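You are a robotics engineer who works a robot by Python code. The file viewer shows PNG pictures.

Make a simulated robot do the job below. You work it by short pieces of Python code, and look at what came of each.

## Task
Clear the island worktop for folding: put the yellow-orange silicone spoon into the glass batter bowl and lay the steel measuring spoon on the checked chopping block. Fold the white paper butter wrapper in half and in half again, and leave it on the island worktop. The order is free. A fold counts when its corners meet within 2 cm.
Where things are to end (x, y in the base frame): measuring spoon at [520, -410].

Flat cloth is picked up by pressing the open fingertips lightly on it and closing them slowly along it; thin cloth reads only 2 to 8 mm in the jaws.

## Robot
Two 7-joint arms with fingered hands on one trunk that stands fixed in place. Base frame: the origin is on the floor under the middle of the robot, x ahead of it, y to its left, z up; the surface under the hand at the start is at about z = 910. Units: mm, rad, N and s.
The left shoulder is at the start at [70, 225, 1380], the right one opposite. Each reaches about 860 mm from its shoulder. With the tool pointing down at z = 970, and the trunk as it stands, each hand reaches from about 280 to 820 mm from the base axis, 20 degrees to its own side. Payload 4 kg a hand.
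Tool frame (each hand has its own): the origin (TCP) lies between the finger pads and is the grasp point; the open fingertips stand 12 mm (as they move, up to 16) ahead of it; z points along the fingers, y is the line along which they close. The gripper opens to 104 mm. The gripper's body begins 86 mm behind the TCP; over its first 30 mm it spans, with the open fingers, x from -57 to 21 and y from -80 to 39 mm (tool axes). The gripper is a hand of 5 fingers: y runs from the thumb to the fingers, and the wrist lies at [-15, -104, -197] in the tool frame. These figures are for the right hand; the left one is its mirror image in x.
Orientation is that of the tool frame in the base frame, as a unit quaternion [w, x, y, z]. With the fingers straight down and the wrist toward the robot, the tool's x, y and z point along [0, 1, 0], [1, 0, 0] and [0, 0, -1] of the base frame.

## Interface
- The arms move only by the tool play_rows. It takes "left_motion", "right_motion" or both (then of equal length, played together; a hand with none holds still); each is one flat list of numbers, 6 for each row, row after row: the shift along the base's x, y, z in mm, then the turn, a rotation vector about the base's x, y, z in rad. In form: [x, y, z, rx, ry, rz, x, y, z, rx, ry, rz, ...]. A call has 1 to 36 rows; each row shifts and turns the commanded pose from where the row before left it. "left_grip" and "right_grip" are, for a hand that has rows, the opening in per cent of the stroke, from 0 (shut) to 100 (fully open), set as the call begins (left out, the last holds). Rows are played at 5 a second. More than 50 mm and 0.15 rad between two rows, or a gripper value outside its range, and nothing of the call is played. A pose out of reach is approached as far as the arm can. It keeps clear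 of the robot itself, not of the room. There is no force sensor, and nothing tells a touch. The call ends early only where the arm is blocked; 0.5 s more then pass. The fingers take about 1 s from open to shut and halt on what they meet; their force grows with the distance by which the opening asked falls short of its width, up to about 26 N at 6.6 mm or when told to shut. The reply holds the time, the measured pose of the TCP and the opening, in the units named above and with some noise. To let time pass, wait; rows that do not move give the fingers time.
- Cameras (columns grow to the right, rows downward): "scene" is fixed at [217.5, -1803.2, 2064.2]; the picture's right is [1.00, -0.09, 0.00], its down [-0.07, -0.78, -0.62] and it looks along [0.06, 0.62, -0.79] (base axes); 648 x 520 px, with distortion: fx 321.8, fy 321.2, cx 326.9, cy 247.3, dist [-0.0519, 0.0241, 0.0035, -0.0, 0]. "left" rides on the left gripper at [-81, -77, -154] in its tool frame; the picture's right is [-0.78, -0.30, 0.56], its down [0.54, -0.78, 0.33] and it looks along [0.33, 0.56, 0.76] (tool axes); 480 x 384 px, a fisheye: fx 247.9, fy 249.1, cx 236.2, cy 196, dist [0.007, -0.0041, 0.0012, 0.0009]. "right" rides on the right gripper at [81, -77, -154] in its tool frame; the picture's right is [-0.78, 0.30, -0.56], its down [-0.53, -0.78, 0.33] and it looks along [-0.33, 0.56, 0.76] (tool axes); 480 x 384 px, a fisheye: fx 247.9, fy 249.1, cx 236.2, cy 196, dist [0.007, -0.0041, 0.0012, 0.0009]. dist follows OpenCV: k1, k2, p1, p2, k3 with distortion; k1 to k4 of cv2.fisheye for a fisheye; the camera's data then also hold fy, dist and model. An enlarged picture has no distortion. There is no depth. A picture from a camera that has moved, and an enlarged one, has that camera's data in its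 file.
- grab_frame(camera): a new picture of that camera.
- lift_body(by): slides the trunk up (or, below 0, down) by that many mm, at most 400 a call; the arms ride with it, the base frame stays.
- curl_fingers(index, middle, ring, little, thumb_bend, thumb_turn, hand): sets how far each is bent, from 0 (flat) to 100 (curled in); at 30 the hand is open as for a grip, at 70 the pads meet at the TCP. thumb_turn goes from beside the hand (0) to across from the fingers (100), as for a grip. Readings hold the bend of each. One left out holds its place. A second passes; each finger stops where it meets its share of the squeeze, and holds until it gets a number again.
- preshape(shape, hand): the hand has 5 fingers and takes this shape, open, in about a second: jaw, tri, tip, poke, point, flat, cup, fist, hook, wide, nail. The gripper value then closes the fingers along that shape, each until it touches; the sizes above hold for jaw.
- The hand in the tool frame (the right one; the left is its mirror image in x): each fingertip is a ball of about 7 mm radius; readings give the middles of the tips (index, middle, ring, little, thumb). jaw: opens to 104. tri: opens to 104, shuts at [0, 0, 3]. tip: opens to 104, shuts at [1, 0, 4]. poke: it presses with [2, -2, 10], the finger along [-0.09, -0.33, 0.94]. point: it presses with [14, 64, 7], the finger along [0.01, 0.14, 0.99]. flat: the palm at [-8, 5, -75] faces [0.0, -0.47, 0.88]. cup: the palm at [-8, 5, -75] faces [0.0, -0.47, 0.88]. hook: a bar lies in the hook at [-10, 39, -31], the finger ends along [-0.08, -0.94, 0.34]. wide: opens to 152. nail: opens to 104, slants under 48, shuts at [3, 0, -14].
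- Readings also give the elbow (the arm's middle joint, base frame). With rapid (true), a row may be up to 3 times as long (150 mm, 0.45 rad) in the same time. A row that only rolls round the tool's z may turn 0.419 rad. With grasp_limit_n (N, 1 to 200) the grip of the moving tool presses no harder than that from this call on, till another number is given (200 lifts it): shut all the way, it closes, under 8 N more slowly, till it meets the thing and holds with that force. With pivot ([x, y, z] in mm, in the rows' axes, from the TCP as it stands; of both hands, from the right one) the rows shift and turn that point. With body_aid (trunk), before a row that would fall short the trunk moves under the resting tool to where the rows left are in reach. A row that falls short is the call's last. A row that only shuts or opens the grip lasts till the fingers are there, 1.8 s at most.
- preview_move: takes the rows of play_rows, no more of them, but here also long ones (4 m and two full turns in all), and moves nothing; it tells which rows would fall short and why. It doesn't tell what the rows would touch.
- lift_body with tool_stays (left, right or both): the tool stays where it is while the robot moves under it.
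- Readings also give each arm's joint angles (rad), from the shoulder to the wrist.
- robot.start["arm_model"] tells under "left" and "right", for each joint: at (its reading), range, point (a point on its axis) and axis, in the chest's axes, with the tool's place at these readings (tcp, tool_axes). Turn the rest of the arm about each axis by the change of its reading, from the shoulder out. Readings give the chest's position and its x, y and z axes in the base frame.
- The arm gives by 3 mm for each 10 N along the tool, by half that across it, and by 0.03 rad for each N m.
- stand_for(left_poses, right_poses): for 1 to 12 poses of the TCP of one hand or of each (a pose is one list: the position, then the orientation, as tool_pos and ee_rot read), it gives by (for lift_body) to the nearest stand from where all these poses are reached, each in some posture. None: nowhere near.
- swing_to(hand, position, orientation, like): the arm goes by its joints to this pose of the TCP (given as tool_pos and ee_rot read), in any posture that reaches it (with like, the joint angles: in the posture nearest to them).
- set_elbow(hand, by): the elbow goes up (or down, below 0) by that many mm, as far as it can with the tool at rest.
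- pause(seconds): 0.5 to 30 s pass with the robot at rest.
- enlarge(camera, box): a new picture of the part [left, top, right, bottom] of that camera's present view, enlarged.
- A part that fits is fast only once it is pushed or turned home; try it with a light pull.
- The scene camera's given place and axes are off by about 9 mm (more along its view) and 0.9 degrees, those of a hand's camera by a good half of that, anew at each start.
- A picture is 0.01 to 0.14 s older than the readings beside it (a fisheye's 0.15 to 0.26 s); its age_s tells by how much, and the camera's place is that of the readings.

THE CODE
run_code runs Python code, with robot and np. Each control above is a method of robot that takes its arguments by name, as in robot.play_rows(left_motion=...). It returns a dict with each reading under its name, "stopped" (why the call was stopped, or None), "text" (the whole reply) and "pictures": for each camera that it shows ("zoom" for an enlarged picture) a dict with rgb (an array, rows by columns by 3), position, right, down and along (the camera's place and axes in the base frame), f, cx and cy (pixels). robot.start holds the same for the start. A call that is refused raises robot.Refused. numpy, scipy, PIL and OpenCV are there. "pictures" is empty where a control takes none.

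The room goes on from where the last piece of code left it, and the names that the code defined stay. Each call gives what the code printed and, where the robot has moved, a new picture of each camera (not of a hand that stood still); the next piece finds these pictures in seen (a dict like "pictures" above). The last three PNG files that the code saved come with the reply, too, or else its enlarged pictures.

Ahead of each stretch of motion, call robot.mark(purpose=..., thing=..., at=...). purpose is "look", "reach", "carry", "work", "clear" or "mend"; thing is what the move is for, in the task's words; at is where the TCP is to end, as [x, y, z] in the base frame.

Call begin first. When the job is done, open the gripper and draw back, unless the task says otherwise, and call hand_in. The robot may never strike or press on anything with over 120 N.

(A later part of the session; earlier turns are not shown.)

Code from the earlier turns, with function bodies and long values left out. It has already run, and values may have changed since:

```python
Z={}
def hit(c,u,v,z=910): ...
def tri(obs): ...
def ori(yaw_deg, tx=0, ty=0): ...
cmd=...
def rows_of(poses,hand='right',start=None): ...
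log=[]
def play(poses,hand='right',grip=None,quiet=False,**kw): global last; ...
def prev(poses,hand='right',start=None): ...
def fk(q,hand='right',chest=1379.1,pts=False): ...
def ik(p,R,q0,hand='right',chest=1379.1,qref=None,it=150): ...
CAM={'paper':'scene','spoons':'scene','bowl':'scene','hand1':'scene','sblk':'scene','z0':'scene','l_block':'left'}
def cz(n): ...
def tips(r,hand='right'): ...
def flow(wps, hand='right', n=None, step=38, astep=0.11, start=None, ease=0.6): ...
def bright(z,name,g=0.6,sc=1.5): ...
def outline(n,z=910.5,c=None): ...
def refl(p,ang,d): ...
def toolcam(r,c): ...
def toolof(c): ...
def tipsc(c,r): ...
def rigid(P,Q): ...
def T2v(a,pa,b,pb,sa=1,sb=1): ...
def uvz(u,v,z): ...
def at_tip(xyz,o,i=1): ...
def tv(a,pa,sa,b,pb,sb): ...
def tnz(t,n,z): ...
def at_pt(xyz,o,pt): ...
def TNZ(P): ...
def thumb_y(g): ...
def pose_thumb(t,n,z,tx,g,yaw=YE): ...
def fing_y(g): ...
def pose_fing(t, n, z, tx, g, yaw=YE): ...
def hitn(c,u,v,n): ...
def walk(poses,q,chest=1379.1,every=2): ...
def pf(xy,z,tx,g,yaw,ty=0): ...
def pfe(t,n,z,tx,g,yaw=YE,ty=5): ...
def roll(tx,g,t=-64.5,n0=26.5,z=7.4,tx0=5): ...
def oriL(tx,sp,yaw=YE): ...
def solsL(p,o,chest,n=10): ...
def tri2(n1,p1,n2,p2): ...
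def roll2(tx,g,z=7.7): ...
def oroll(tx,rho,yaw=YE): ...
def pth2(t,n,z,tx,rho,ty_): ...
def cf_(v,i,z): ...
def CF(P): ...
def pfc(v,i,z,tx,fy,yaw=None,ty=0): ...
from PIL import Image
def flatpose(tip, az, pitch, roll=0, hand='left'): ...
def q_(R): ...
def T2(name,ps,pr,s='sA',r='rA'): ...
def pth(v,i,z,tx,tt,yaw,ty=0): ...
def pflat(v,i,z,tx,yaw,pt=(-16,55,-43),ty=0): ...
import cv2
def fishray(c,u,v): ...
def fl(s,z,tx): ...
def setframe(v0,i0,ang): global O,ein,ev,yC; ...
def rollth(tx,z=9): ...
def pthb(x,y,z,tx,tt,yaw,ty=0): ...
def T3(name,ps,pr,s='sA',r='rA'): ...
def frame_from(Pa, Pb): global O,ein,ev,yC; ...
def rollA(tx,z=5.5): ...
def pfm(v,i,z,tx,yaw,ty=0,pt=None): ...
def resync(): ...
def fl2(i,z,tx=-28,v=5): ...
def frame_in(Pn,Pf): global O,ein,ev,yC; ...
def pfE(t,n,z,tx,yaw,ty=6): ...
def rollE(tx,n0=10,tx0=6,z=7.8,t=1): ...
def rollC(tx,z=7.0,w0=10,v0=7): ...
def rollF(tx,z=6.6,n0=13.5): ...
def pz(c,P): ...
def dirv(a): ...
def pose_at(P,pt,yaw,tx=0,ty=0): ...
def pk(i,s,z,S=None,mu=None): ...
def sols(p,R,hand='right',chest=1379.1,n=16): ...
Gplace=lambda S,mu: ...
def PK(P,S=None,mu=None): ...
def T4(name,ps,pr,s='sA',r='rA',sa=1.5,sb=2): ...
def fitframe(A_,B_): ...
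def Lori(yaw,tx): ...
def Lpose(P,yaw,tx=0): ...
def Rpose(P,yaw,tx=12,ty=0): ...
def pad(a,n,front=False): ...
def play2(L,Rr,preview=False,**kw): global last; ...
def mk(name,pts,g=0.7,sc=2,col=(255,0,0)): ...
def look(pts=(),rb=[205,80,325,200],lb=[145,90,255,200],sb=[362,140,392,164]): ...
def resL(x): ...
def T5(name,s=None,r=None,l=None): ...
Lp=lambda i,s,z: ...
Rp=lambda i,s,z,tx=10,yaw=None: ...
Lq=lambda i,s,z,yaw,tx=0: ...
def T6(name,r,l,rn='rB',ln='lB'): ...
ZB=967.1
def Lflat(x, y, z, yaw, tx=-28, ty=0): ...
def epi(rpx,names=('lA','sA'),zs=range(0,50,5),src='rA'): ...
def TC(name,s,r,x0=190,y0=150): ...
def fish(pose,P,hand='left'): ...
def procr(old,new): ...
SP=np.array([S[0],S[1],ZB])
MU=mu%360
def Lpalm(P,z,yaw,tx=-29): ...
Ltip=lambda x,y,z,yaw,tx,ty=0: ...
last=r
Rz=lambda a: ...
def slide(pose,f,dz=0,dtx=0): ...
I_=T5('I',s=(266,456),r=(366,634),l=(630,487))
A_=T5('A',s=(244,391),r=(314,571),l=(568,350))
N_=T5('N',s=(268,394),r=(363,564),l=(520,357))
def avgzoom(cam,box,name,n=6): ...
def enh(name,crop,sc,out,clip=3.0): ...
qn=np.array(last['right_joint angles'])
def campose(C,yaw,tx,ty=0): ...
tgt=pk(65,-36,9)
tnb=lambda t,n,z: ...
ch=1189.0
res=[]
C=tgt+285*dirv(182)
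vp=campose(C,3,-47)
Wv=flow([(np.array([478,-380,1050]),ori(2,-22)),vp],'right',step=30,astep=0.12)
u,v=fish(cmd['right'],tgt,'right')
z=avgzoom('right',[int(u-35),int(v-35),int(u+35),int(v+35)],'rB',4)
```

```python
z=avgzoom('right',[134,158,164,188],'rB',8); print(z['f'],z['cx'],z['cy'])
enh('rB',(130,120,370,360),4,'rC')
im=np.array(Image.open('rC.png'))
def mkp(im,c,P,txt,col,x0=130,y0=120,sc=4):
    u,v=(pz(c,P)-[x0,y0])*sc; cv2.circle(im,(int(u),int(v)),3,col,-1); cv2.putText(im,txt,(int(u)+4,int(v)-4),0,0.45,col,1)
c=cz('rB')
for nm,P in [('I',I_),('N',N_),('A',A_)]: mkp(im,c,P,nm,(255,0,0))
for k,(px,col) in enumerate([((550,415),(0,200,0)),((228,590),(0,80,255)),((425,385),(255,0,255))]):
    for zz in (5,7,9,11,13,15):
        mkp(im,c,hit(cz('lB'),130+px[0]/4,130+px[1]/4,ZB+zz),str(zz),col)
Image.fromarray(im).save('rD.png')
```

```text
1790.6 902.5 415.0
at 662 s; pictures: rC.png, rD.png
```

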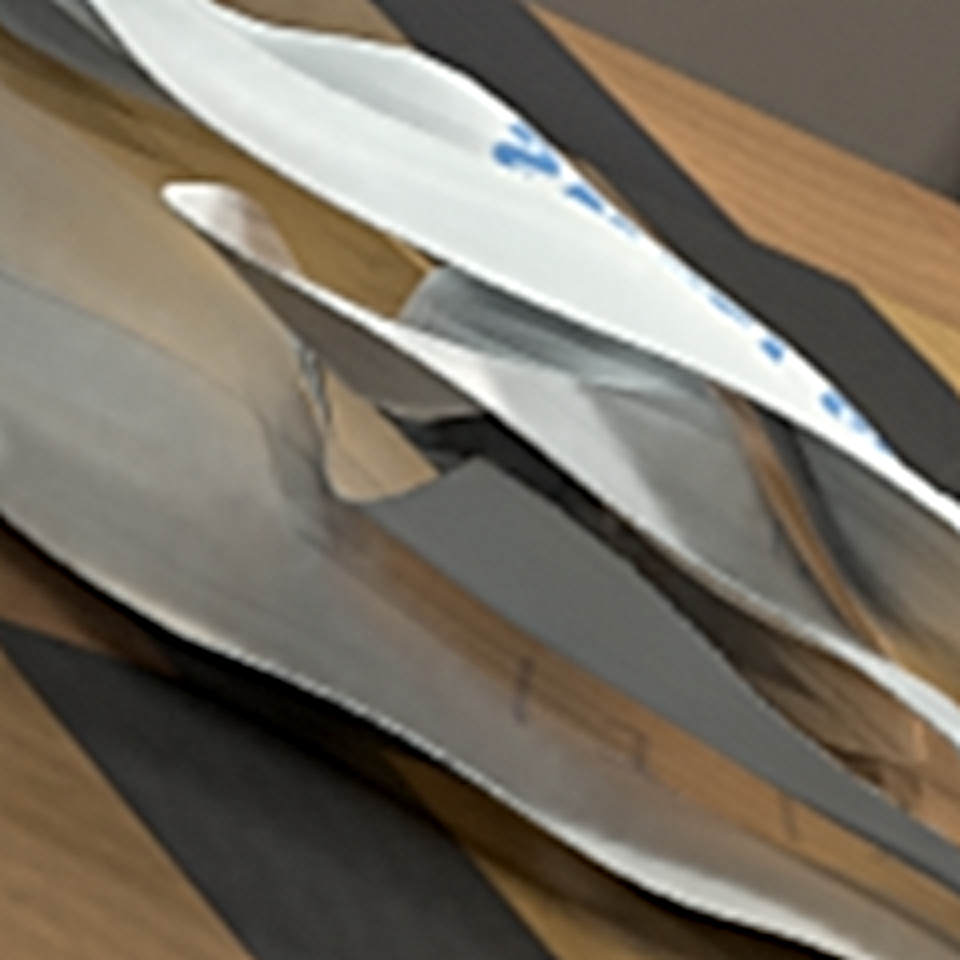

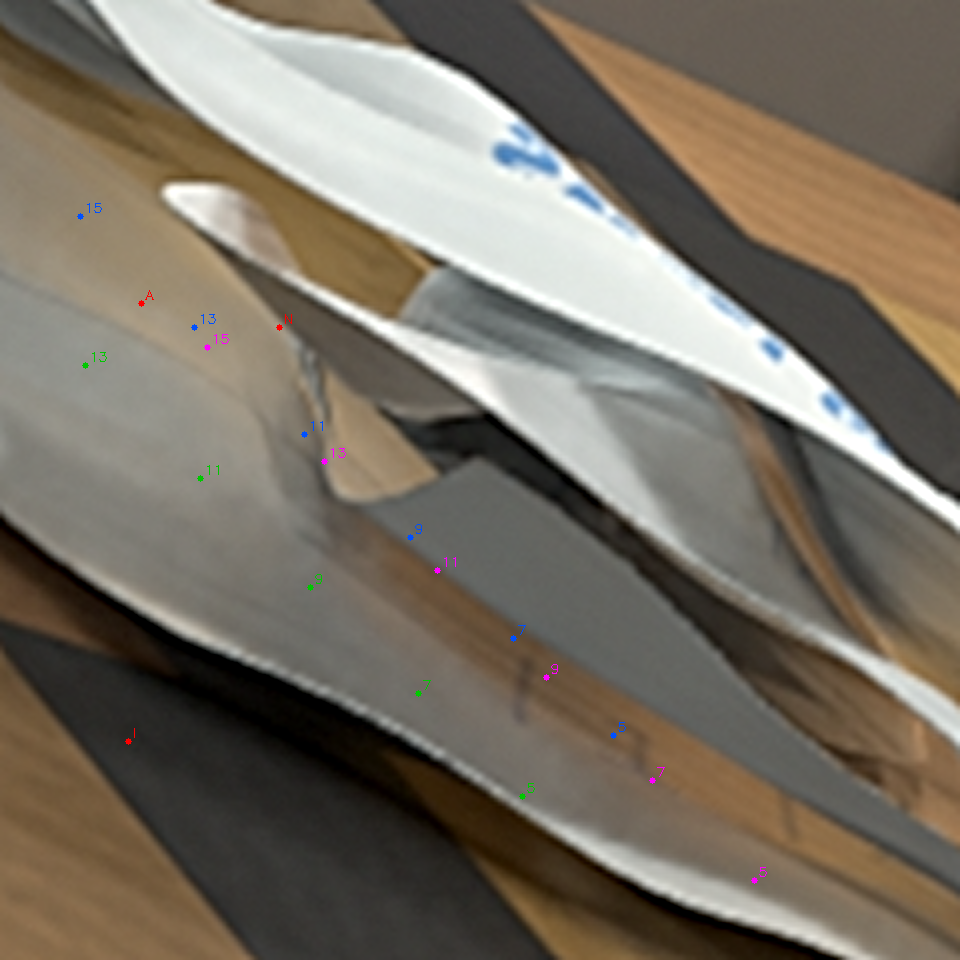

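```python
Z['rV1']=dict(Z['rB']); Z['lV1']=dict(Z['lB'])
C=tgt+275*dirv(160); C[2]=ZB+62; vp2=campose(C,-16,-47)
Wv=flow([(np.array([462,-348,1000]),ori(-6,-47)),vp2],'right',step=25,astep=0.1)
print(len(Wv),np.round(vp2[0]-[0,0,ZB]),fish(vp2,tgt,'right'))
for p,R in Wv: print([(np.round(TNZ(p+R.apply(t))-[0,0,57.6])).tolist() for t in [(0,-17,3),(0,-45,-30),(8,17,4),(-8,17,4),(-50,20,-30)]])
r=prev(Wv)
```

```text
5 [ 467. -322.   13.] [171. 171.]
[[343.0, 93.0, 19.0], [312.0, 62.0, 21.0], [365.0, 104.0, 43.0], [354.0, 115.0, 43.0], [308.0, 129.0, 68.0]]
[[348.0, 79.0, 19.0], [320.0, 47.0, 21.0], [370.0, 92.0, 43.0], [358.0, 103.0, 43.0], [311.0, 113.0, 68.0]]
[[358.0, 69.0, 16.0], [333.0, 34.0, 18.0], [379.0, 83.0, 40.0], [366.0, 93.0, 40.0], [319.0, 99.0, 66.0]]
[[368.0, 62.0, 7.0], [345.0, 25.0, 9.0], [387.0, 78.0, 31.0], [374.0, 86.0, 31.0], [326.0, 89.0, 56.0]]
[[375.0, 58.0, -1.0], [354.0, 21.0, 1.0], [394.0, 75.0, 23.0], [380.0, 83.0, 23.0], [332.0, 84.0, 48.0]]
right hand would fall short: row 4, 5 (row 4: joint 3, 4 at its end (1 is at the shoulder); short by 7.0 mm and 0.035 rad; another posture of the arm reaches the last pose; with body_aid the robot looks for a place from which the rows are in reach)
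right fingertips at the last pose, as now bent (base frame): [[482.0, -317.0, 990.0], [477.0, -334.0, 990.0], [415.0, -333.0, 1014.0], [407.0, -343.0, 1017.0], [457.0, -319.0, 966.0]]
at 662 s; pictures: scene
```

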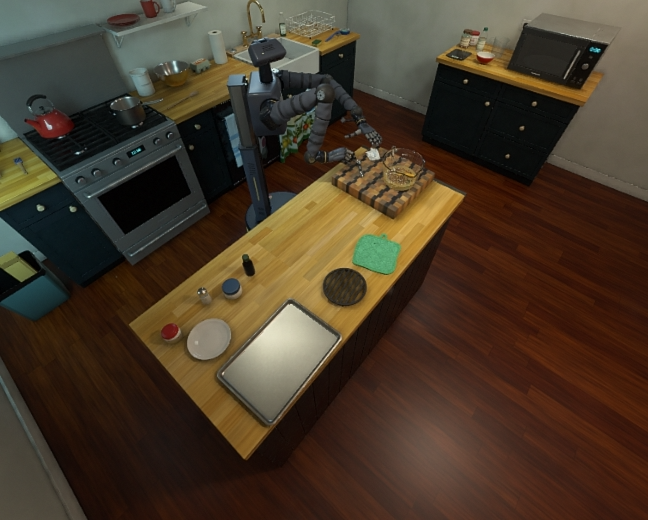

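```python
CAM['lV1']='left'; CAM['rV1']='right'
ok=None
for az,d,h,yw in [(160,240,58,-8),(162,240,60,-6),(164,240,62,-4)]:
    C=tgt+d*dirv(az); C[2]=ZB+h; vp2=campose(C,yw,-47)
    Wv=flow([(np.array([480,-335,1000]),ori(-3,-47)),vp2],'right',step=25,astep=0.1)
    print([(np.round(TNZ(vp2[0]+vp2[1].apply(t))-[0,0,57.6])).tolist() for t in [(0,-17,3),(0,-45,-30),(8,17,4),(-8,17,4),(-50,20,-30)]],fish(vp2,tgt,'right'))
    r=robot.preview_move(right_motion=rows_of(Wv)); print(r['text'][:200])
    if 'every row' in r['text']: ok=True; break
for p,R in Wv: print([(np.round(TNZ(p+R.apply(t))-[0,0,57.6])).tolist() for t in [(0,-17,3),(8,17,4),(-8,17,4)]])
```

```text
[[414.0, 88.0, -5.0], [388.0, 53.0, -3.0], [435.0, 102.0, 19.0], [423.0, 112.0, 19.0], [375.0, 119.0, 44.0]] [197. 193.]
right hand would fall short: row 5, 6 (row 5: the arm would meet the robot's body; short by 8.0 mm and 0.017 rad; another posture of the arm reaches the last pose; with body_aid the robot looks for a 
[[413.0, 90.0, -3.0], [386.0, 57.0, -1.0], [434.0, 104.0, 21.0], [422.0, 114.0, 21.0], [375.0, 123.0, 46.0]] [196. 195.]
right hand would fall short: row 5 (row 5: the arm would meet the robot's body; short by 7.0 mm and 0.0 rad; another posture of the arm reaches the last pose; with body_aid the robot looks for a place
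[[412.0, 93.0, -1.0], [383.0, 60.0, 1.0], [433.0, 106.0, 23.0], [421.0, 116.0, 23.0], [375.0, 127.0, 48.0]] [195. 196.]
every row is in reach
right fingertips at the last pose, as now bent (base frame): [[531.0, -311.0, 991.0], [529.0, -329.0, 990.0], [469.0, -340.0, 1014.0], [463.0, -352.0, 1017.0], [507.0, -318.0, 96
[[351.0, 92.0, 19.0], [374.0, 103.0, 43.0], [363.0, 115.0, 43.0]]
[[368.0, 81.0, 19.0], [390.0, 93.0, 43.0], [378.0, 104.0, 43.0]]
[[383.0, 78.0, 16.0], [405.0, 91.0, 40.0], [393.0, 101.0, 40.0]]
[[401.0, 85.0, 7.0], [422.0, 97.0, 31.0], [410.0, 108.0, 31.0]]
[[412.0, 93.0, -1.0], [433.0, 106.0, 23.0], [421.0, 116.0, 23.0]]
at 662 s; pictures: scene
```

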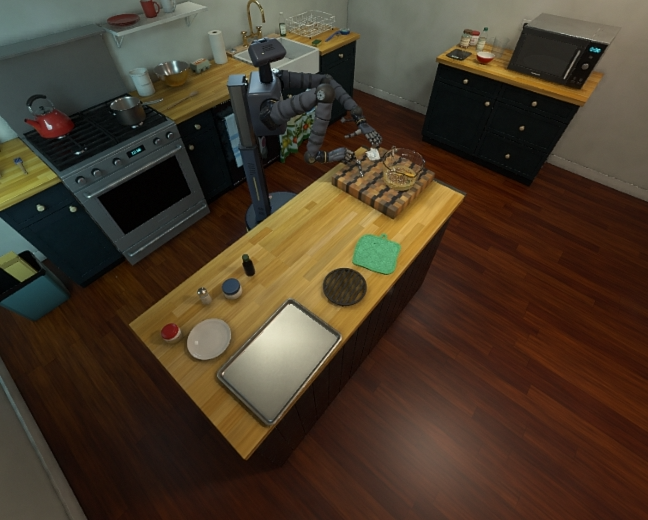

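```python
ok=None
for az,d,h,yw in [(161,252,70,-7),(163,252,70,-5),(165,252,72,-3)]:
    C=tgt+d*dirv(az); C[2]=ZB+h; vp2=campose(C,yw,-47)
    Wv=flow([(np.array([478,-335,1002]),ori(-2,-47)),vp2],'right',step=25,astep=0.1)
    r=robot.preview_move(right_motion=rows_of(Wv)); print(r['text'][:120])
    if 'every row' in r['text']: ok=True; break
th=[TNZ(p+R.apply((0,-17,3)))-[0,0,57.6] for p,R in Wv]; print(np.round(th).tolist())
if ok and all((t[1]<84 or t[2]>14) for t in th):
    robot.mark(purpose='look',thing='white paper butter wrapper',at=[float(v) for v in vp2[0]])
    r=play(Wv,'right')
    u,v=fish(cmd['right'],pk(68,-38,10),'right'); print(u,v)
    z=avgzoom('right',[int(u-15),int(v-19),int(u+15),int(v+11)],'rB',8); print(z['f'],z['cx'],z['cy'])
    enh('rB',(0,0,480,480),2,'rD'); enh('rB',(120,120,360,360),4,'rC')
```

```text
right hand would fall short: row 5 (row 5: the arm would meet the robot's body; short by 12.0 mm and 0.017 rad; another 
every row is in reach
right fingertips at the last pose, as now bent (base frame): [[520.0, -306.0, 999.0], [518.0, -324
[[349.0, 94.0, 20.0], [364.0, 82.0, 20.0], [379.0, 75.0, 19.0], [395.0, 77.0, 13.0], [407.0, 81.0, 7.0]]
t 663.1 stopped None pos [ 502.4 -313.3  990. ] err [-2.62  0.47  1.61] rot err(deg) [0.26 0.1  0.34] w 19.2
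 bend [63.0, 63.0, 95.0, 96.0, 63.0, 100.0] joints [1.904, -0.351, 2.56, 2.388, 0.091, -1.782, -2.438] elbow [374.5, -123.5, 1279.2] chest [-0.4, -0.3, 1191.1]
 tips [[517.6, -305.4, 1000.4], [515.8, -323.4, 999.2], [454.4, -335.1, 1022.9], [449.3, -346.0, 1025.7], [492.6, -312.4, 975.2]]
191.0 200.0
1790.6 571.1 239.8
at 663 s; pictures: scene, right, rD.png, rC.png
```

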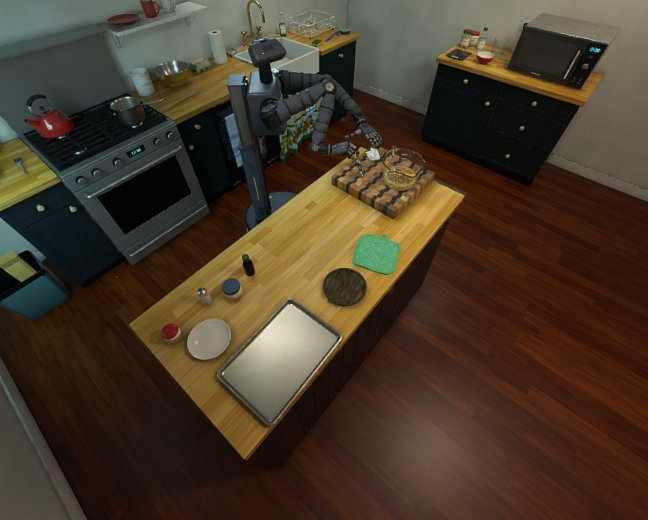

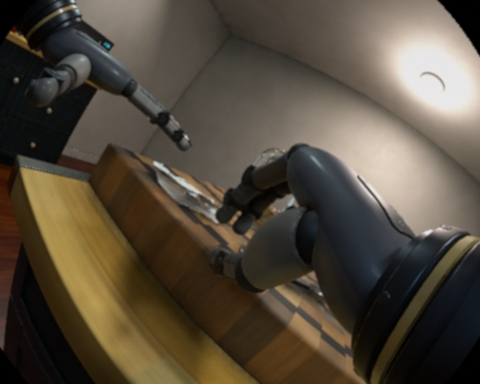

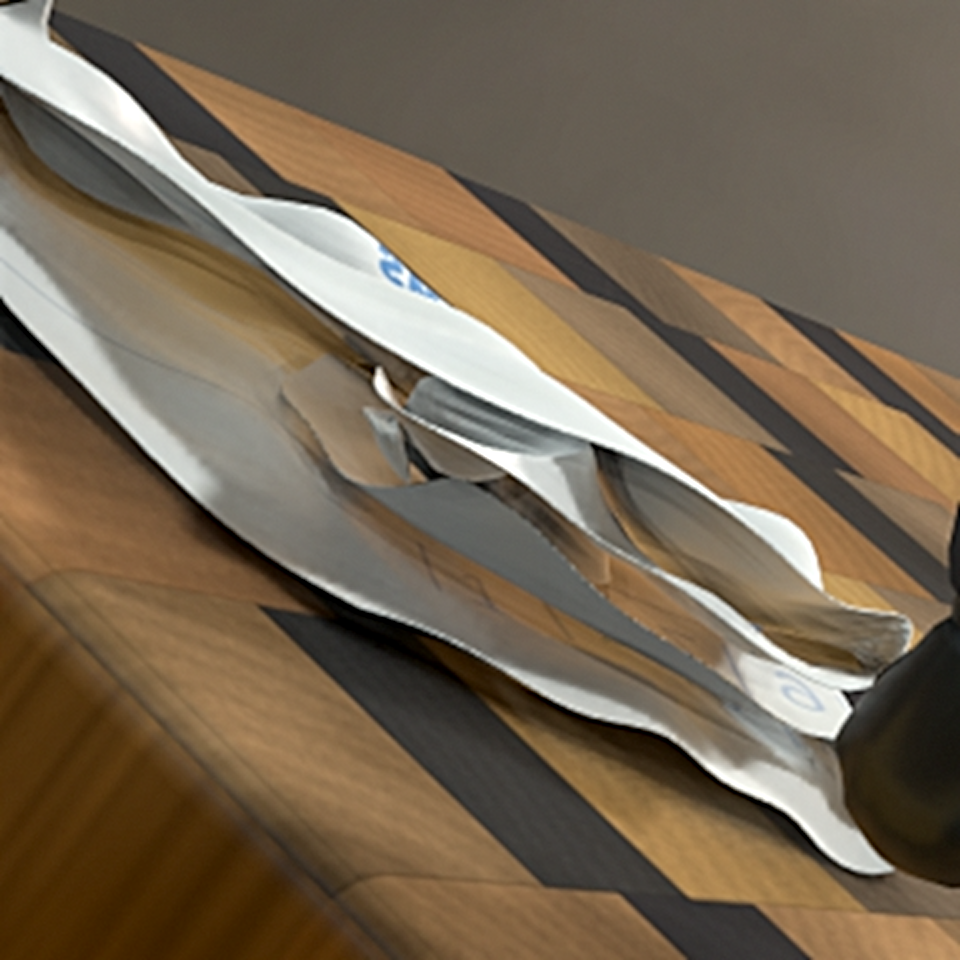

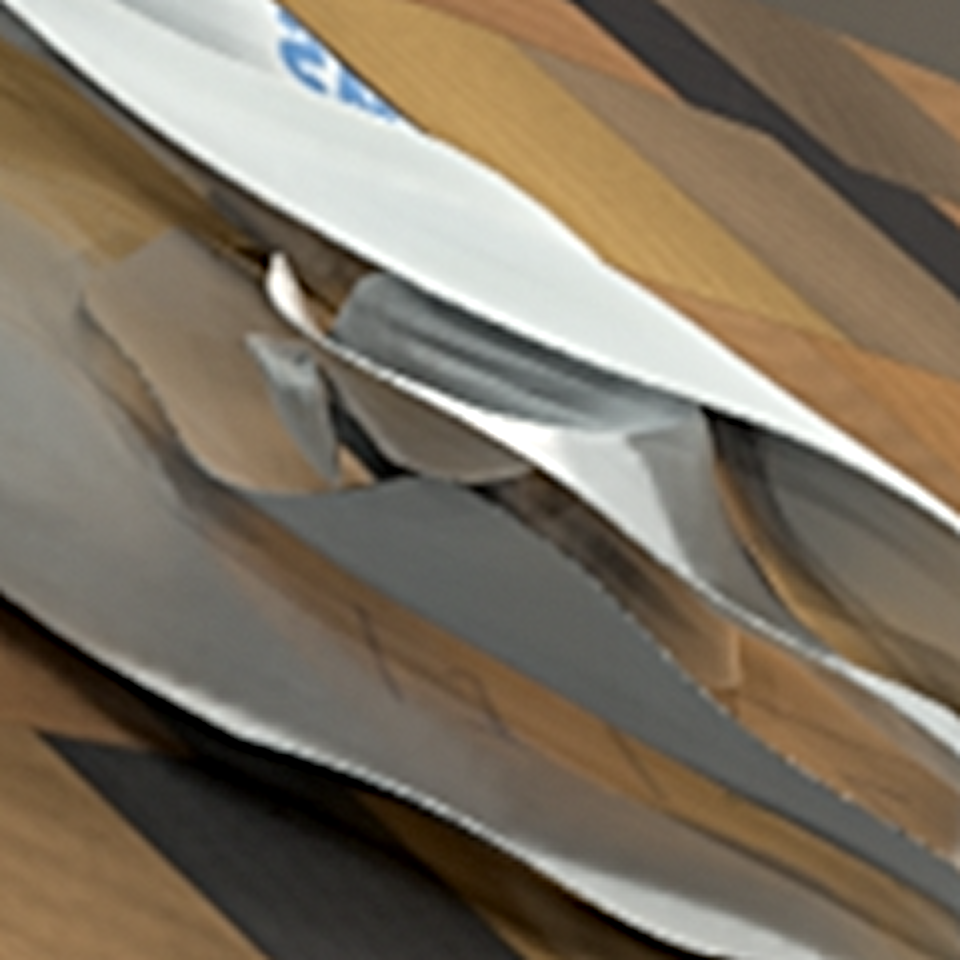

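```python
Z['rV2']=dict(Z['rB']); CAM['rV2']='right'
def camoff(n,ref,px):
    c=dict(cz(n)); d=np.array(px)-pz(c,ref); c['cx']=c['cx']+d[0]; c['cy']=c['cy']+d[1]; print(n,'offset',np.round(d,1)); return c
v1=lambda u,v:(130+u/4,120+v/4); v2=lambda u,v:(120+u/4,120+v/4); vl=lambda u,v:(130+u/4,130+v/4)
c1=camoff('rV1',A_,v1(165,192)); c2=camoff('rV2',A_,v2(277,262)); cl=camoff('lV1',N_,vl(570,128))
def TT(nm,a=None,b=None,l=None):
    obs=[]
    if a: obs.append((c1,*v1(*a)))
    if b: obs.append((c2,*v2(*b)))
    if l: obs.append((cl,*vl(*l)))
    P,e=tri(obs); print(nm,'pk',np.round(PK(P),1),e,'dI',round(np.linalg.norm(P-I_),1),'dN',round(np.linalg.norm(P-N_),1),'dA',round(np.linalg.norm(P-A_),1)); return P
F_=TT('F',(479,457),(445,478)); TT('F alt',(479,457),(420,478)); TT('F alt2',(479,457),(480,488))
TT('base',(350,500),(240,490))
TT('mark',(524,660),(358,607)); TT('mark2',(643,760),(495,735))
TT('tab top 12',(305,345),(248,337)); TT('tab top 2l',None,(248,337),(228,590)); TT('tab top 2l b',None,(248,337),(550,415)); TT('tab top 1l',(305,345),None,(228,590))
TT('tab bot 12',(328,425),(335,480)); TT('tab bot 2l',None,(335,480),(550,415)); TT('tab bot 2l b',None,(335,480),(262,630))
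TT('F l',(479,457),None,(550,415)); TT('F l2',None,(445,478),(550,415))
TT('lobe',(430,418),(450,482))
for nm,P in [('I',I_),('N',N_)]: print(nm,(pz(c1,P)-[130,120])*4,(pz(c2,P)-[120,120])*4)
```

```text
rV1 offset [  5.8 -28. ]
rV2 offset [ 14.8 -24.1]
lV1 offset [ 2.7 -0.8]
F pk [ 69.9 -35.5  11.8] [0.6 0.6] dI 14.1 dN 15.3 dA 20.9
F alt pk [ 67.6 -35.2  11. ] [0.9 0.9] dI 15.2 dN 17.1 dA 22.9
F alt2 pk [ 73.6 -36.   13. ] [0.5 0.5] dI 13.0 dN 12.7 dA 18.2
base pk [ 60.3 -37.3   5.1] [0.7 0.7] dI 18.4 dN 24.0 dA 29.0
mark pk [ 53.8 -27.4   1.1] [0.6 0.6] dI 28.5 dN 35.4 dA 40.8
mark2 pk [ 59.1 -22.2   1.1] [0.9 0.9] dI 27.8 dN 35.4 dA 40.9
tab top 12 pk [ 64.3 -42.4  11.1] [0.3 0.3] dI 15.9 dN 16.1 dA 21.2
tab top 2l pk [ 56.7 -38.7   9.5] [0.7 0.7] dI 22.5 dN 24.3 dA 29.7
tab top 2l b pk [ 71.3 -45.7  12.1] [0.7 0.7] dI 11.8 dN 9.5 dA 13.7
tab top 1l pk [ 57.7 -41.5  10.4] [0.7 0.7] dI 21.5 dN 22.3 dA 27.5
tab bot 12 pk [ 74.6 -41.3  11.2] [0.6 0.6] dI 9.3 dN 9.9 dA 14.3
tab bot 2l pk [ 69.3 -38.7   8.9] [0.1 0.1] dI 11.3 dN 15.2 dA 20.2
tab bot 2l b pk [ 54.3 -31.3   5.2] [0.5 0.5] dI 26.2 dN 31.1 dA 36.7
F l pk [ 68.2 -35.8  10. ] [2.1 2.1] dI 13.9 dN 16.9 dA 22.4
F l2 pk [ 68.2 -35.    9.2] [1.6 1.6] dI 13.9 dN 17.8 dA 23.2
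lobe pk [ 76.8 -38.7  13.8] [0.8 0.8] dI 12.0 dN 9.4 dA 14.3
I [151.31 630.17] [189.34 682.99]
N [302.82 215.64] [373.4  253.66]
at 663 s; pictures: none, as the robot has not moved
```

```python
import os,glob
print(os.getcwd())
fs=sorted(glob.glob('*.png'),key=os.path.getmtime); print(len(fs)); print(fs)
print(list(Z.keys()))
print(len(log),[ (r['time'],list(r['pictures'].keys())) for r in log[-30:]])
```

```text
/workdir/runs/start0
162
['spoons.png', 'bowl.png', 'r_block.png', 'r_spoon.png', 'l_block.png', 'r_paper.png', 'ms1.png', 'hand1.png', 'blk1.png', 'wt1.png', 'bowl1.png', 'sblk.png', 'tips1.png', 'stips1.png', 'ms2.png', 'sms2.png', 'wt2.png', 'blk2.png', 'sms3.png', 'ms3.png', 'ms4.png', 'sms4.png', 'bowl4.png', 'blk4.png', 'ms5.png', 'ss1.png', 'sss1.png', 'sms5.png', 'ss2.png', 'ss3.png', 'ss4.png', 'sss4.png', 'ss5.png', 'ss6.png', 'ss7.png', 'ss8.png', 'sss9.png', 'ss9.png', 'sss6.png', 'sb1.png', 'rb1.png', 'sb2.png', 'rb2.png', 'sb3.png', 'rb3.png', 'sb4.png', 'rb5.png', 'sb5.png', 'rb6.png', 'paper.png', 'rp1.png', 'sp1.png', 'rp2.png', 'sp2.png', 'rp3.png', 'sp3.png', 'rp4.png', 'sp4.png', 'sp5.png', 'rp5.png', 'rp6.png', 'sp6.png', 'rp7.png', 'sp7.png', 'rp8.png', 'sp8.png', 'rp9.png', 'sp9.png', 'rp10.png', 'sp10.png', 'rp11.png', 'sp11.png', 'rp12.png', 'sp12.png', 'rp13.png', 'sp13.png', 'rp14.png', 'sp14.png', 'rp15.png', 'sp15.png', 'rp16.png', 'rp17.png', 'sp17.png', 'rp18.png', 'rp19.png', 'sp19.png', 'rp20.png', 'sp20.png', 'rp21.png', 'sp21.png', 'rp22.png', 'sp22.png', 'rp23.png', 'sp23.png', 'sp24.png', 'rp24.png', 'sp25.png', 'sp26.png', 'rp26.png', 'rp27.png', 'sp27.png', 'rp28.png', 'sp28.png', 'rp29.png', 'rp30.png', 'sp30.png', 'rp31.png', 'sp31.png', 'edge1.png', 'redge.png', 'rp32.png', 'sp32.png', 'rp33.png', 'sp33.png', 'rp34.png',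 'sp34.png', 'rp35.png', 'rp36.png', 'lp.png', 'rp37.png', 'sp37.png', 'rp38.png', 'sp38.png', 's0.png', 'r0.png', 'topall.png', 's1.png', 'ov.png', 'floorR.png', 'floorL.png', 'room.png', 'leftTop.png', 'rE.png', 'rF.png', 'rG.png', 'tp.png', 'sE.png', 'rH.png', 's_now.png', 'scene_full.png', 'r_now.png', 'rfull.png', 'lfull.png', 'sW.png', 'sB.png', 't1.png', 't2.png', 't3.png', 'gleft.png', 'gright.png', 'gscene.png', 'sA_e.png', 'lA_e.png', 'sC.png', 'sA.png', 'rA.png', 'lA.png', 'lB.png', 'rB.png', 'lC.png', 'rD.png', 'rC.png']
['paper', 'spoons', 'bowl', 'r_block', 'r_spoon', 'l_block', 'r_paper', 'ms1', 'hand1', 'blk1', 'wt1', 'bowl1', 'sblk', 'z0', 'tips1', 'stips1', 'ms2', 'sms2', 'wt2', 'blk2', 'ms3', 'sms3', 'ms4', 'sms4', 'bowl4', 'blk4', 'ms5', 'ss1', 'sss1', 'sms5', 'ss2', 'ss3', 'ss4', 'sss4', 'ss5', 'ss6', 'sss6', 'ss7', 'ss8', 'ss9', 'sss9', 'sb1', 'rb1', 'sb2', 'rb2', 'sb3', 'rb3', 'sb4', 'rb5', 'sb5', 'rb6', 'rp1', 'sp1', 'rp2', 'sp2', 'rp3', 'sp3', 'rp4', 'sp4', 'sp5', 'rp5', 'rp6', 'sp6', 'rp7', 'sp7', 'rp8', 'sp8', 'rp9', 'sp9', 'rp10', 'sp10', 'rp11', 'sp11', 'rp12', 'sp12', 'rp13', 'sp13', 'rp14', 'sp14', 'rp15', 'sp15', 'rp16', 'rp17', 'sp17', 'rp18', 'rp19', 'sp19', 'rp20', 'sp20', 'rp21', 'sp21', 'rp22', 'sp22', 'rp23', 'sp23', 'sp24', 'rp24', 'sp25', 'sp26', 'rp26', 'rp27', 'sp27', 'rp28', 'sp28', 'rp29', 'rp30', 'sp30', 'rp31', 'sp31', 'edge1', 'redge', 'rp32', 'sp32', 'rp33', 'sp33', 'rp34', 'sp34', 'rp35', 'rp36', 'lp', 'rp37', 'sp37', 'rp38', 'sp38', 's0', 'r0', 's1', 'sA', 'rA', 'rB', 'sB', 'rC', 'rD', 'sC', 'lA', 'rE', 'rF', 'rG', 'rH', 'sE', 's_now', 'sW', 'rTop', 'sTop', 'lB', 'gleft', 'gright', 'gscene', 'rV1', 'lV1', 'rV2']
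213 [(540.1, []), (544.0, []), (546.1, []), (547.9, []), (550.9, []), (551.8, []), (553.7, []), (557.5, []), (558.5, []), (560.0, []), (560.8, []), (574.0, []), (575.6, []), (578.3, []), (610.3, []), (614.5, []), (615.7, []), (617.2, []), (618.3, []), (620.6, []), (621.4, []), (622.4, []), (623.3, []), (625.0, []), (630.1, []), (631.3, []), (632.2, []), (659.3, []), (661.6, []), (663.1, [])]
at 663 s; pictures: none, as the robot has not moved
```

View /workdir/runs/start0/rp1.png

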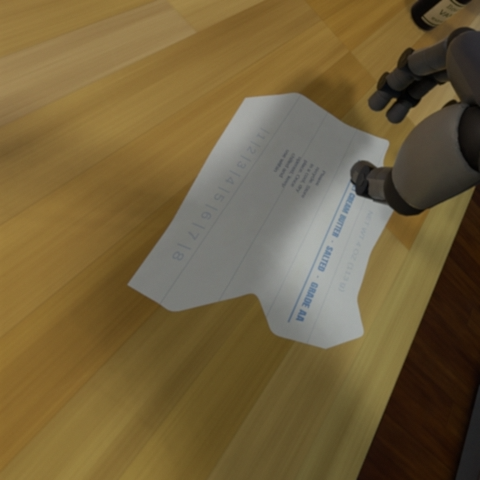

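View /workdir/runs/start0/r_paper.png

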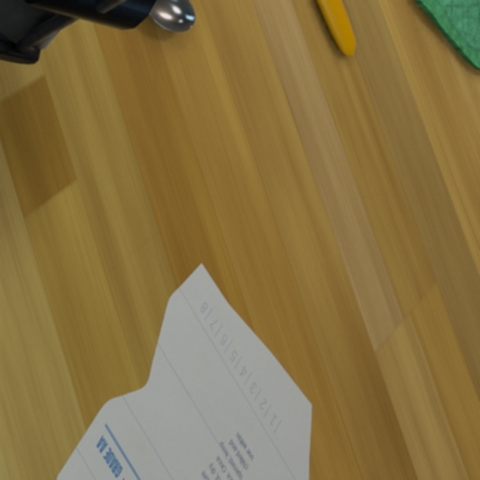

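View /workdir/runs/start0/topall.png

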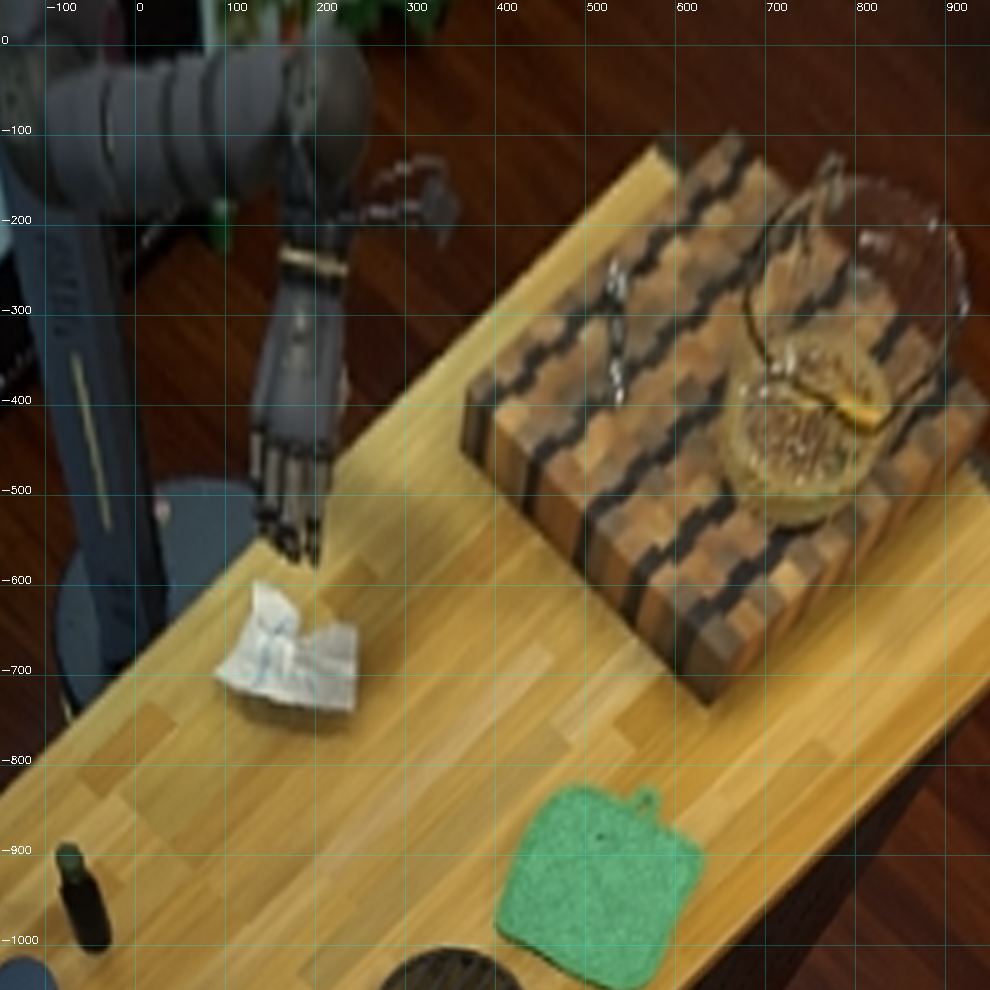

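```python
qn=np.array(last['right_joint angles']); ch=1191.
MUn=236.; Pn=tnb(525,87,0); SPn=Pn-dirv(MUn)*20-dirv(MUn+90)*(-57)
for nm,(i,s) in dict(cl=(78,-44),c2=(72,12),SW=(9,-73),L=(38,-82),com=(42,-28),root=(16,3)).items(): print(nm,np.round(TNZ(pk(i,s,0))[:2]),np.round(TNZ(pk(i,s,0,SPn,MUn))[:2]))
FR=np.array(last['right_fingertips']); print(FR)
def slidepose(f,z):
    c0=pk(30,-20.5,0); c1=pk(30,-20.5,0,SPn,MUn); c=c0+(c1-c0)*f
    return (c+[0,0,z+3.8],ori(MU-180+22.4+(MUn-MU)*f,0,0))
for f in (0,1):
    p,R=slidepose(f,13); print([np.round(PK(p+R.apply(t),*((SP,MU) if f==0 else (SPn,MUn))),1).tolist() for t in FR[[0,1,4]]],[np.round(TNZ(p+R.apply(t))[:2]).tolist() for t in FR[[0,1,4]]])
    q,e=ik(p,R,np.array([2.2,0,2.55,1.4,-1.8,-1.1,-2.0]),'right',ch); print(np.round(q,2),e)
for yaw,tx in [(0,-50),(10,-50),(10,-58),(20,-55),(20,-62)]:
    q,e=ik(tnb(525,90,8),ori(yaw,tx),qn,'right',ch); print('pinch',yaw,tx,np.round(q,2),round(e,1),np.round(fk(q,'right',ch,True)[2][3]))
```

```text
cl [481. 118.] [471. 111.]
c2 [455. 168.] [487. 165.]
SW [554. 132.] [533.  69.]
L [535. 108.] [502.  66.]
com [502. 151.] [509. 120.]
root [506. 191.] [541. 145.]
[[  9.2  17.5   3.5]
 [ -8.9  16.4   4. ]
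 [-25.5  -7.4 -56.2]
 [-36.7  -8.2 -61.2]
 [  0.  -17.5   2.9]]
[[17.3, -35.7, 13.3], [11.4, -18.5, 12.8], [46.2, -13.8, 13.9]] [[527.0, 158.0], [522.0, 176.0], [490.0, 161.0]]
[ 2.16 -0.08  2.57  1.48 -1.64 -0.92 -1.86] 0.004351285004388604
[[17.3, -35.7, 13.3], [11.4, -18.5, 12.8], [46.2, -13.8, 13.9]] [[532.0, 107.0], [541.0, 123.0], [508.0, 134.0]]
[ 2.05 -0.05  2.57  1.2  -1.92 -1.36 -2.21] 0.003662827672015761
pinch 0 -50 [ 1.92 -0.4   2.57  2.16  0.23 -1.55 -2.51] 95.2 [ 365. -106. 1282.]
pinch 10 -50 [ 1.88 -0.4   2.57  2.1   0.01 -1.67 -2.49] 19.6 [ 368. -106. 1268.]
pinch 10 -58 [ 1.78 -0.4   2.57  2.05  0.15 -1.82 -2.48] 14.0 [ 375. -106. 1238.]
pinch 20 -55 [ 1.76 -0.36  2.48  2.   -0.09 -1.88 -2.45] 0.0 [ 380. -120. 1236.]
pinch 20 -62 [ 1.71 -0.32  2.52  1.95 -0.   -1.99 -2.47] 0.0 [ 386. -132. 1217.]
at 663 s; pictures: none, as the robot has not moved
```

```python
Pn=tnb(492,85,0); SPn=Pn-dirv(MUn)*20-dirv(MUn+90)*(-57)
for nm,(i,s) in dict(cl=(80,-48),c2=(72,12),SW=(9,-73),L=(38,-82),com=(42,-28),root=(16,3)).items(): print(nm,np.round(TNZ(pk(i,s,0))[:2]),np.round(TNZ(pk(i,s,0,SPn,MUn))[:2]))
print('spoon',np.round(TNZ(np.array([521,-361,ZB]))))
for yaw,tx in [(10,-55),(15,-58),(20,-60)]:
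    r=robot.preview_move(right_motion=rows_of([(tnb(450,70,20),ori(yaw,tx)),(tnb(492,90,10),ori(yaw,tx))])); print(yaw,tx,r['text'][:170])
Lr=flow([Lflat(597,-190,64,-68,-25),Lflat(580,-115,78,-70,-22)],'left',n=6)
p1,R1=slidepose(0,42)
Rr=flow([(np.array([515,-318,1020]),ori(2,-36)),(np.array([580,-305,1035]),ori(22,-12)),(p1,R1)],'right',step=30,astep=0.12)
Rr+= [slidepose(0,29),slidepose(0,20),slidepose(0,14.5),slidepose(0,12.5)]
Lr=pad(Lr,len(Rr)); print(len(Rr)); r=play2(Lr,Rr,preview=True)
FT=np.array(last['left_fingertips'])
for (pl,Rl),(pr,R_) in zip(Lr,Rr):
    tl=pl+Rl.apply(FT); tr=pr+R_.apply([(8.5,17,3),(-8.5,17,3.5),(0,-17,2.4),(0,45,-40),(81,-77,-154)])
    print(np.round(np.linalg.norm(tl[:,None]-tr[None],axis=2).min()),np.round(tr[0]-[0,0,ZB]),np.round(tr[2]-[0,0,ZB]),np.round(TNZ(tr[2])[:2]))
```

```text
cl [481. 113.] [435. 106.]
c2 [455. 168.] [454. 163.]
SW [554. 132.] [500.  67.]
L [535. 108.] [469.  64.]
com [502. 151.] [476. 118.]
root [506. 191.] [508. 143.]
spoon [391. 133.  58.]
10 -55 right hand would fall short: row 1 (row 1: joint 3, 6 at its end (1 is at the shoulder); short by 4.0 mm and 0.035 rad; another posture of the arm reaches the last pose; 
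15 -58 right hand would fall short: row 1 (row 1: joint 3, 6 at its end (1 is at the shoulder); short by 17.0 mm and 0.175 rad; another posture of the arm reaches the last pose;
20 -60 right hand would fall short: row 1, 2 (row 1: joint 3, 6 at its end (1 is at the shoulder); short by 22.0 mm and 0.262 rad; another posture of the arm reaches the last po
16
every row is in reach
left fingertips at the last pose, as now bent (base frame): [[580.0, -114.0, 1040.0], [605.0, -117.0, 1038.0], [623.0, -101.0, 1040.0], [634.0, -70.0, 1044.0], [440.0, -11.0, 1045.0]]
right fingertips at the last pose, as now bent (base frame): [[632.0, -285.0, 981.0], [642.0, -300.0, 981.0], [632.0, -327.0, 1041.0], [637.0, -337.0, 1047.0], [609.0, -311.0, 982.0]]
109.0 [ 521. -308.   39.] [ 496. -315.   16.] [406.  82.]
120.0 [ 524. -309.   50.] [ 498. -317.   28.] [406.  85.]
139.0 [ 529. -309.   59.] [ 502. -318.   39.] [407.  89.]
160.0 [ 536. -308.   63.] [ 508. -319.   46.] [411.  94.]
177.0 [ 547. -304.   66.] [ 518. -317.   51.] [419. 100.]
186.0 [ 561. -299.   68.] [ 532. -315.   56.] [431. 108.]
179.0 [ 576. -295.   69.] [ 548. -313.   60.] [444. 117.]
174.0 [ 591. -291.   69.] [ 563. -311.   62.] [456. 127.]
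171.0 [ 604. -288.   65.] [ 578. -311.   60.] [466. 137.]
170.0 [ 617. -286.   57.] [ 592. -310.   55.] [476. 147.]
170.0 [ 628. -285.   49.] [ 603. -310.   48.] [485. 155.]
169.0 [ 635. -284.   43.] [ 612. -310.   43.] [491. 161.]
168.0 [ 635. -284.   30.] [ 612. -310.   30.] [491. 161.]
169.0 [ 635. -284.   21.] [ 612. -310.   21.] [491. 161.]
169.0 [ 635. -284.   15.] [ 612. -310.   16.] [491. 161.]
169.0 [ 635. -284.   13.] [ 612. -310.   14.] [491. 161.]
at 663 s; pictures: scene
```

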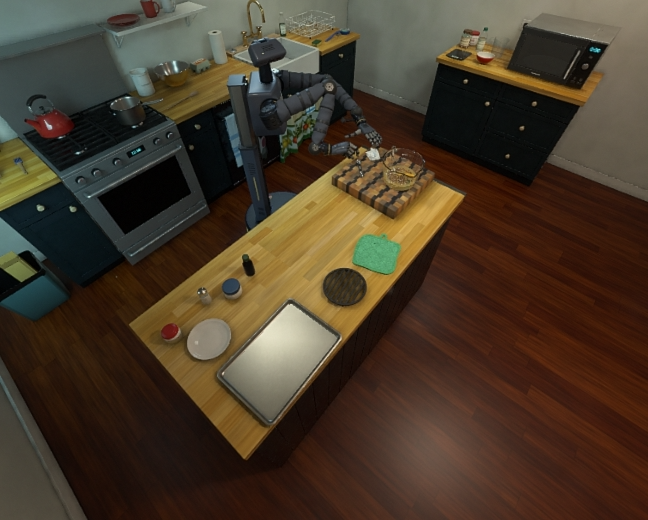

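```python
robot.mark(purpose='reach',thing='white paper butter wrapper',at=[float(v) for v in Rr[-1][0]])
r=play2(Lr,Rr)
print([np.round(PK(t),1).tolist() for t in tips(r,'right')[[0,1,4]]])
u,v=fish(cmd['left'],pk(45,-35,10)); print(u,v)
look([],rb=[140,130,300,290],lb=[int(u-40),int(v-40),int(u+40),int(v+40)],sb=[368,146,384,158])
```

```text
t 666.7 stopped None pos [564.7 -34.9 980. ] err [0.09 0.39 0.34] rot err(deg) [-0.01  0.03  0.05] w 159.3
 bend [0.0, 0.0, 0.0, 0.0, 22.0, 4.0] joints [1.593, 0.569, -1.81, 1.648, 1.951, -0.34, -0.433] elbow [359.4, 383.6, 1195.1] chest [0.3, -0.3, 1192.4]
 tips [[580.8, -113.8, 1038.8], [604.8, -117.5, 1037.2], [623.2, -100.3, 1039.2], [634.6, -69.0, 1043.2], [441.8, -11.5, 1043.7]]
t 666.7 stopped None pos [ 623.3 -301.6  984.4] err [-2.6  -0.86  1.  ] rot err(deg) [0.01 0.26 0.3 ] w 19.3
 bend [63.0, 63.0, 95.0, 96.0, 63.0, 100.0] joints [2.168, -0.077, 2.573, 1.485, -1.655, -0.92, -1.857] elbow [353.5, -213.0, 1363.4] chest [0.3, -0.3, 1192.4]
 tips [[632.7, -284.2, 980.9], [641.9, -299.8, 980.3], [631.7, -326.9, 1040.6], [637.3, -336.6, 1045.5], [608.8, -311.4, 981.6]]
[[20.1, -35.4, 13.8], [14.2, -18.3, 13.2], [48.9, -13.4, 14.5]]
249.0 107.0
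sA (520, 648, 3) 4795.6 -413.3 1695.6
rA (480, 480, 3) 679.6 292.0 194.9
lA (480, 480, 3) 1266.7 165.6 732.3
at 667 s; pictures: scene, right, left, sA.png, rA.png, lA.png
```

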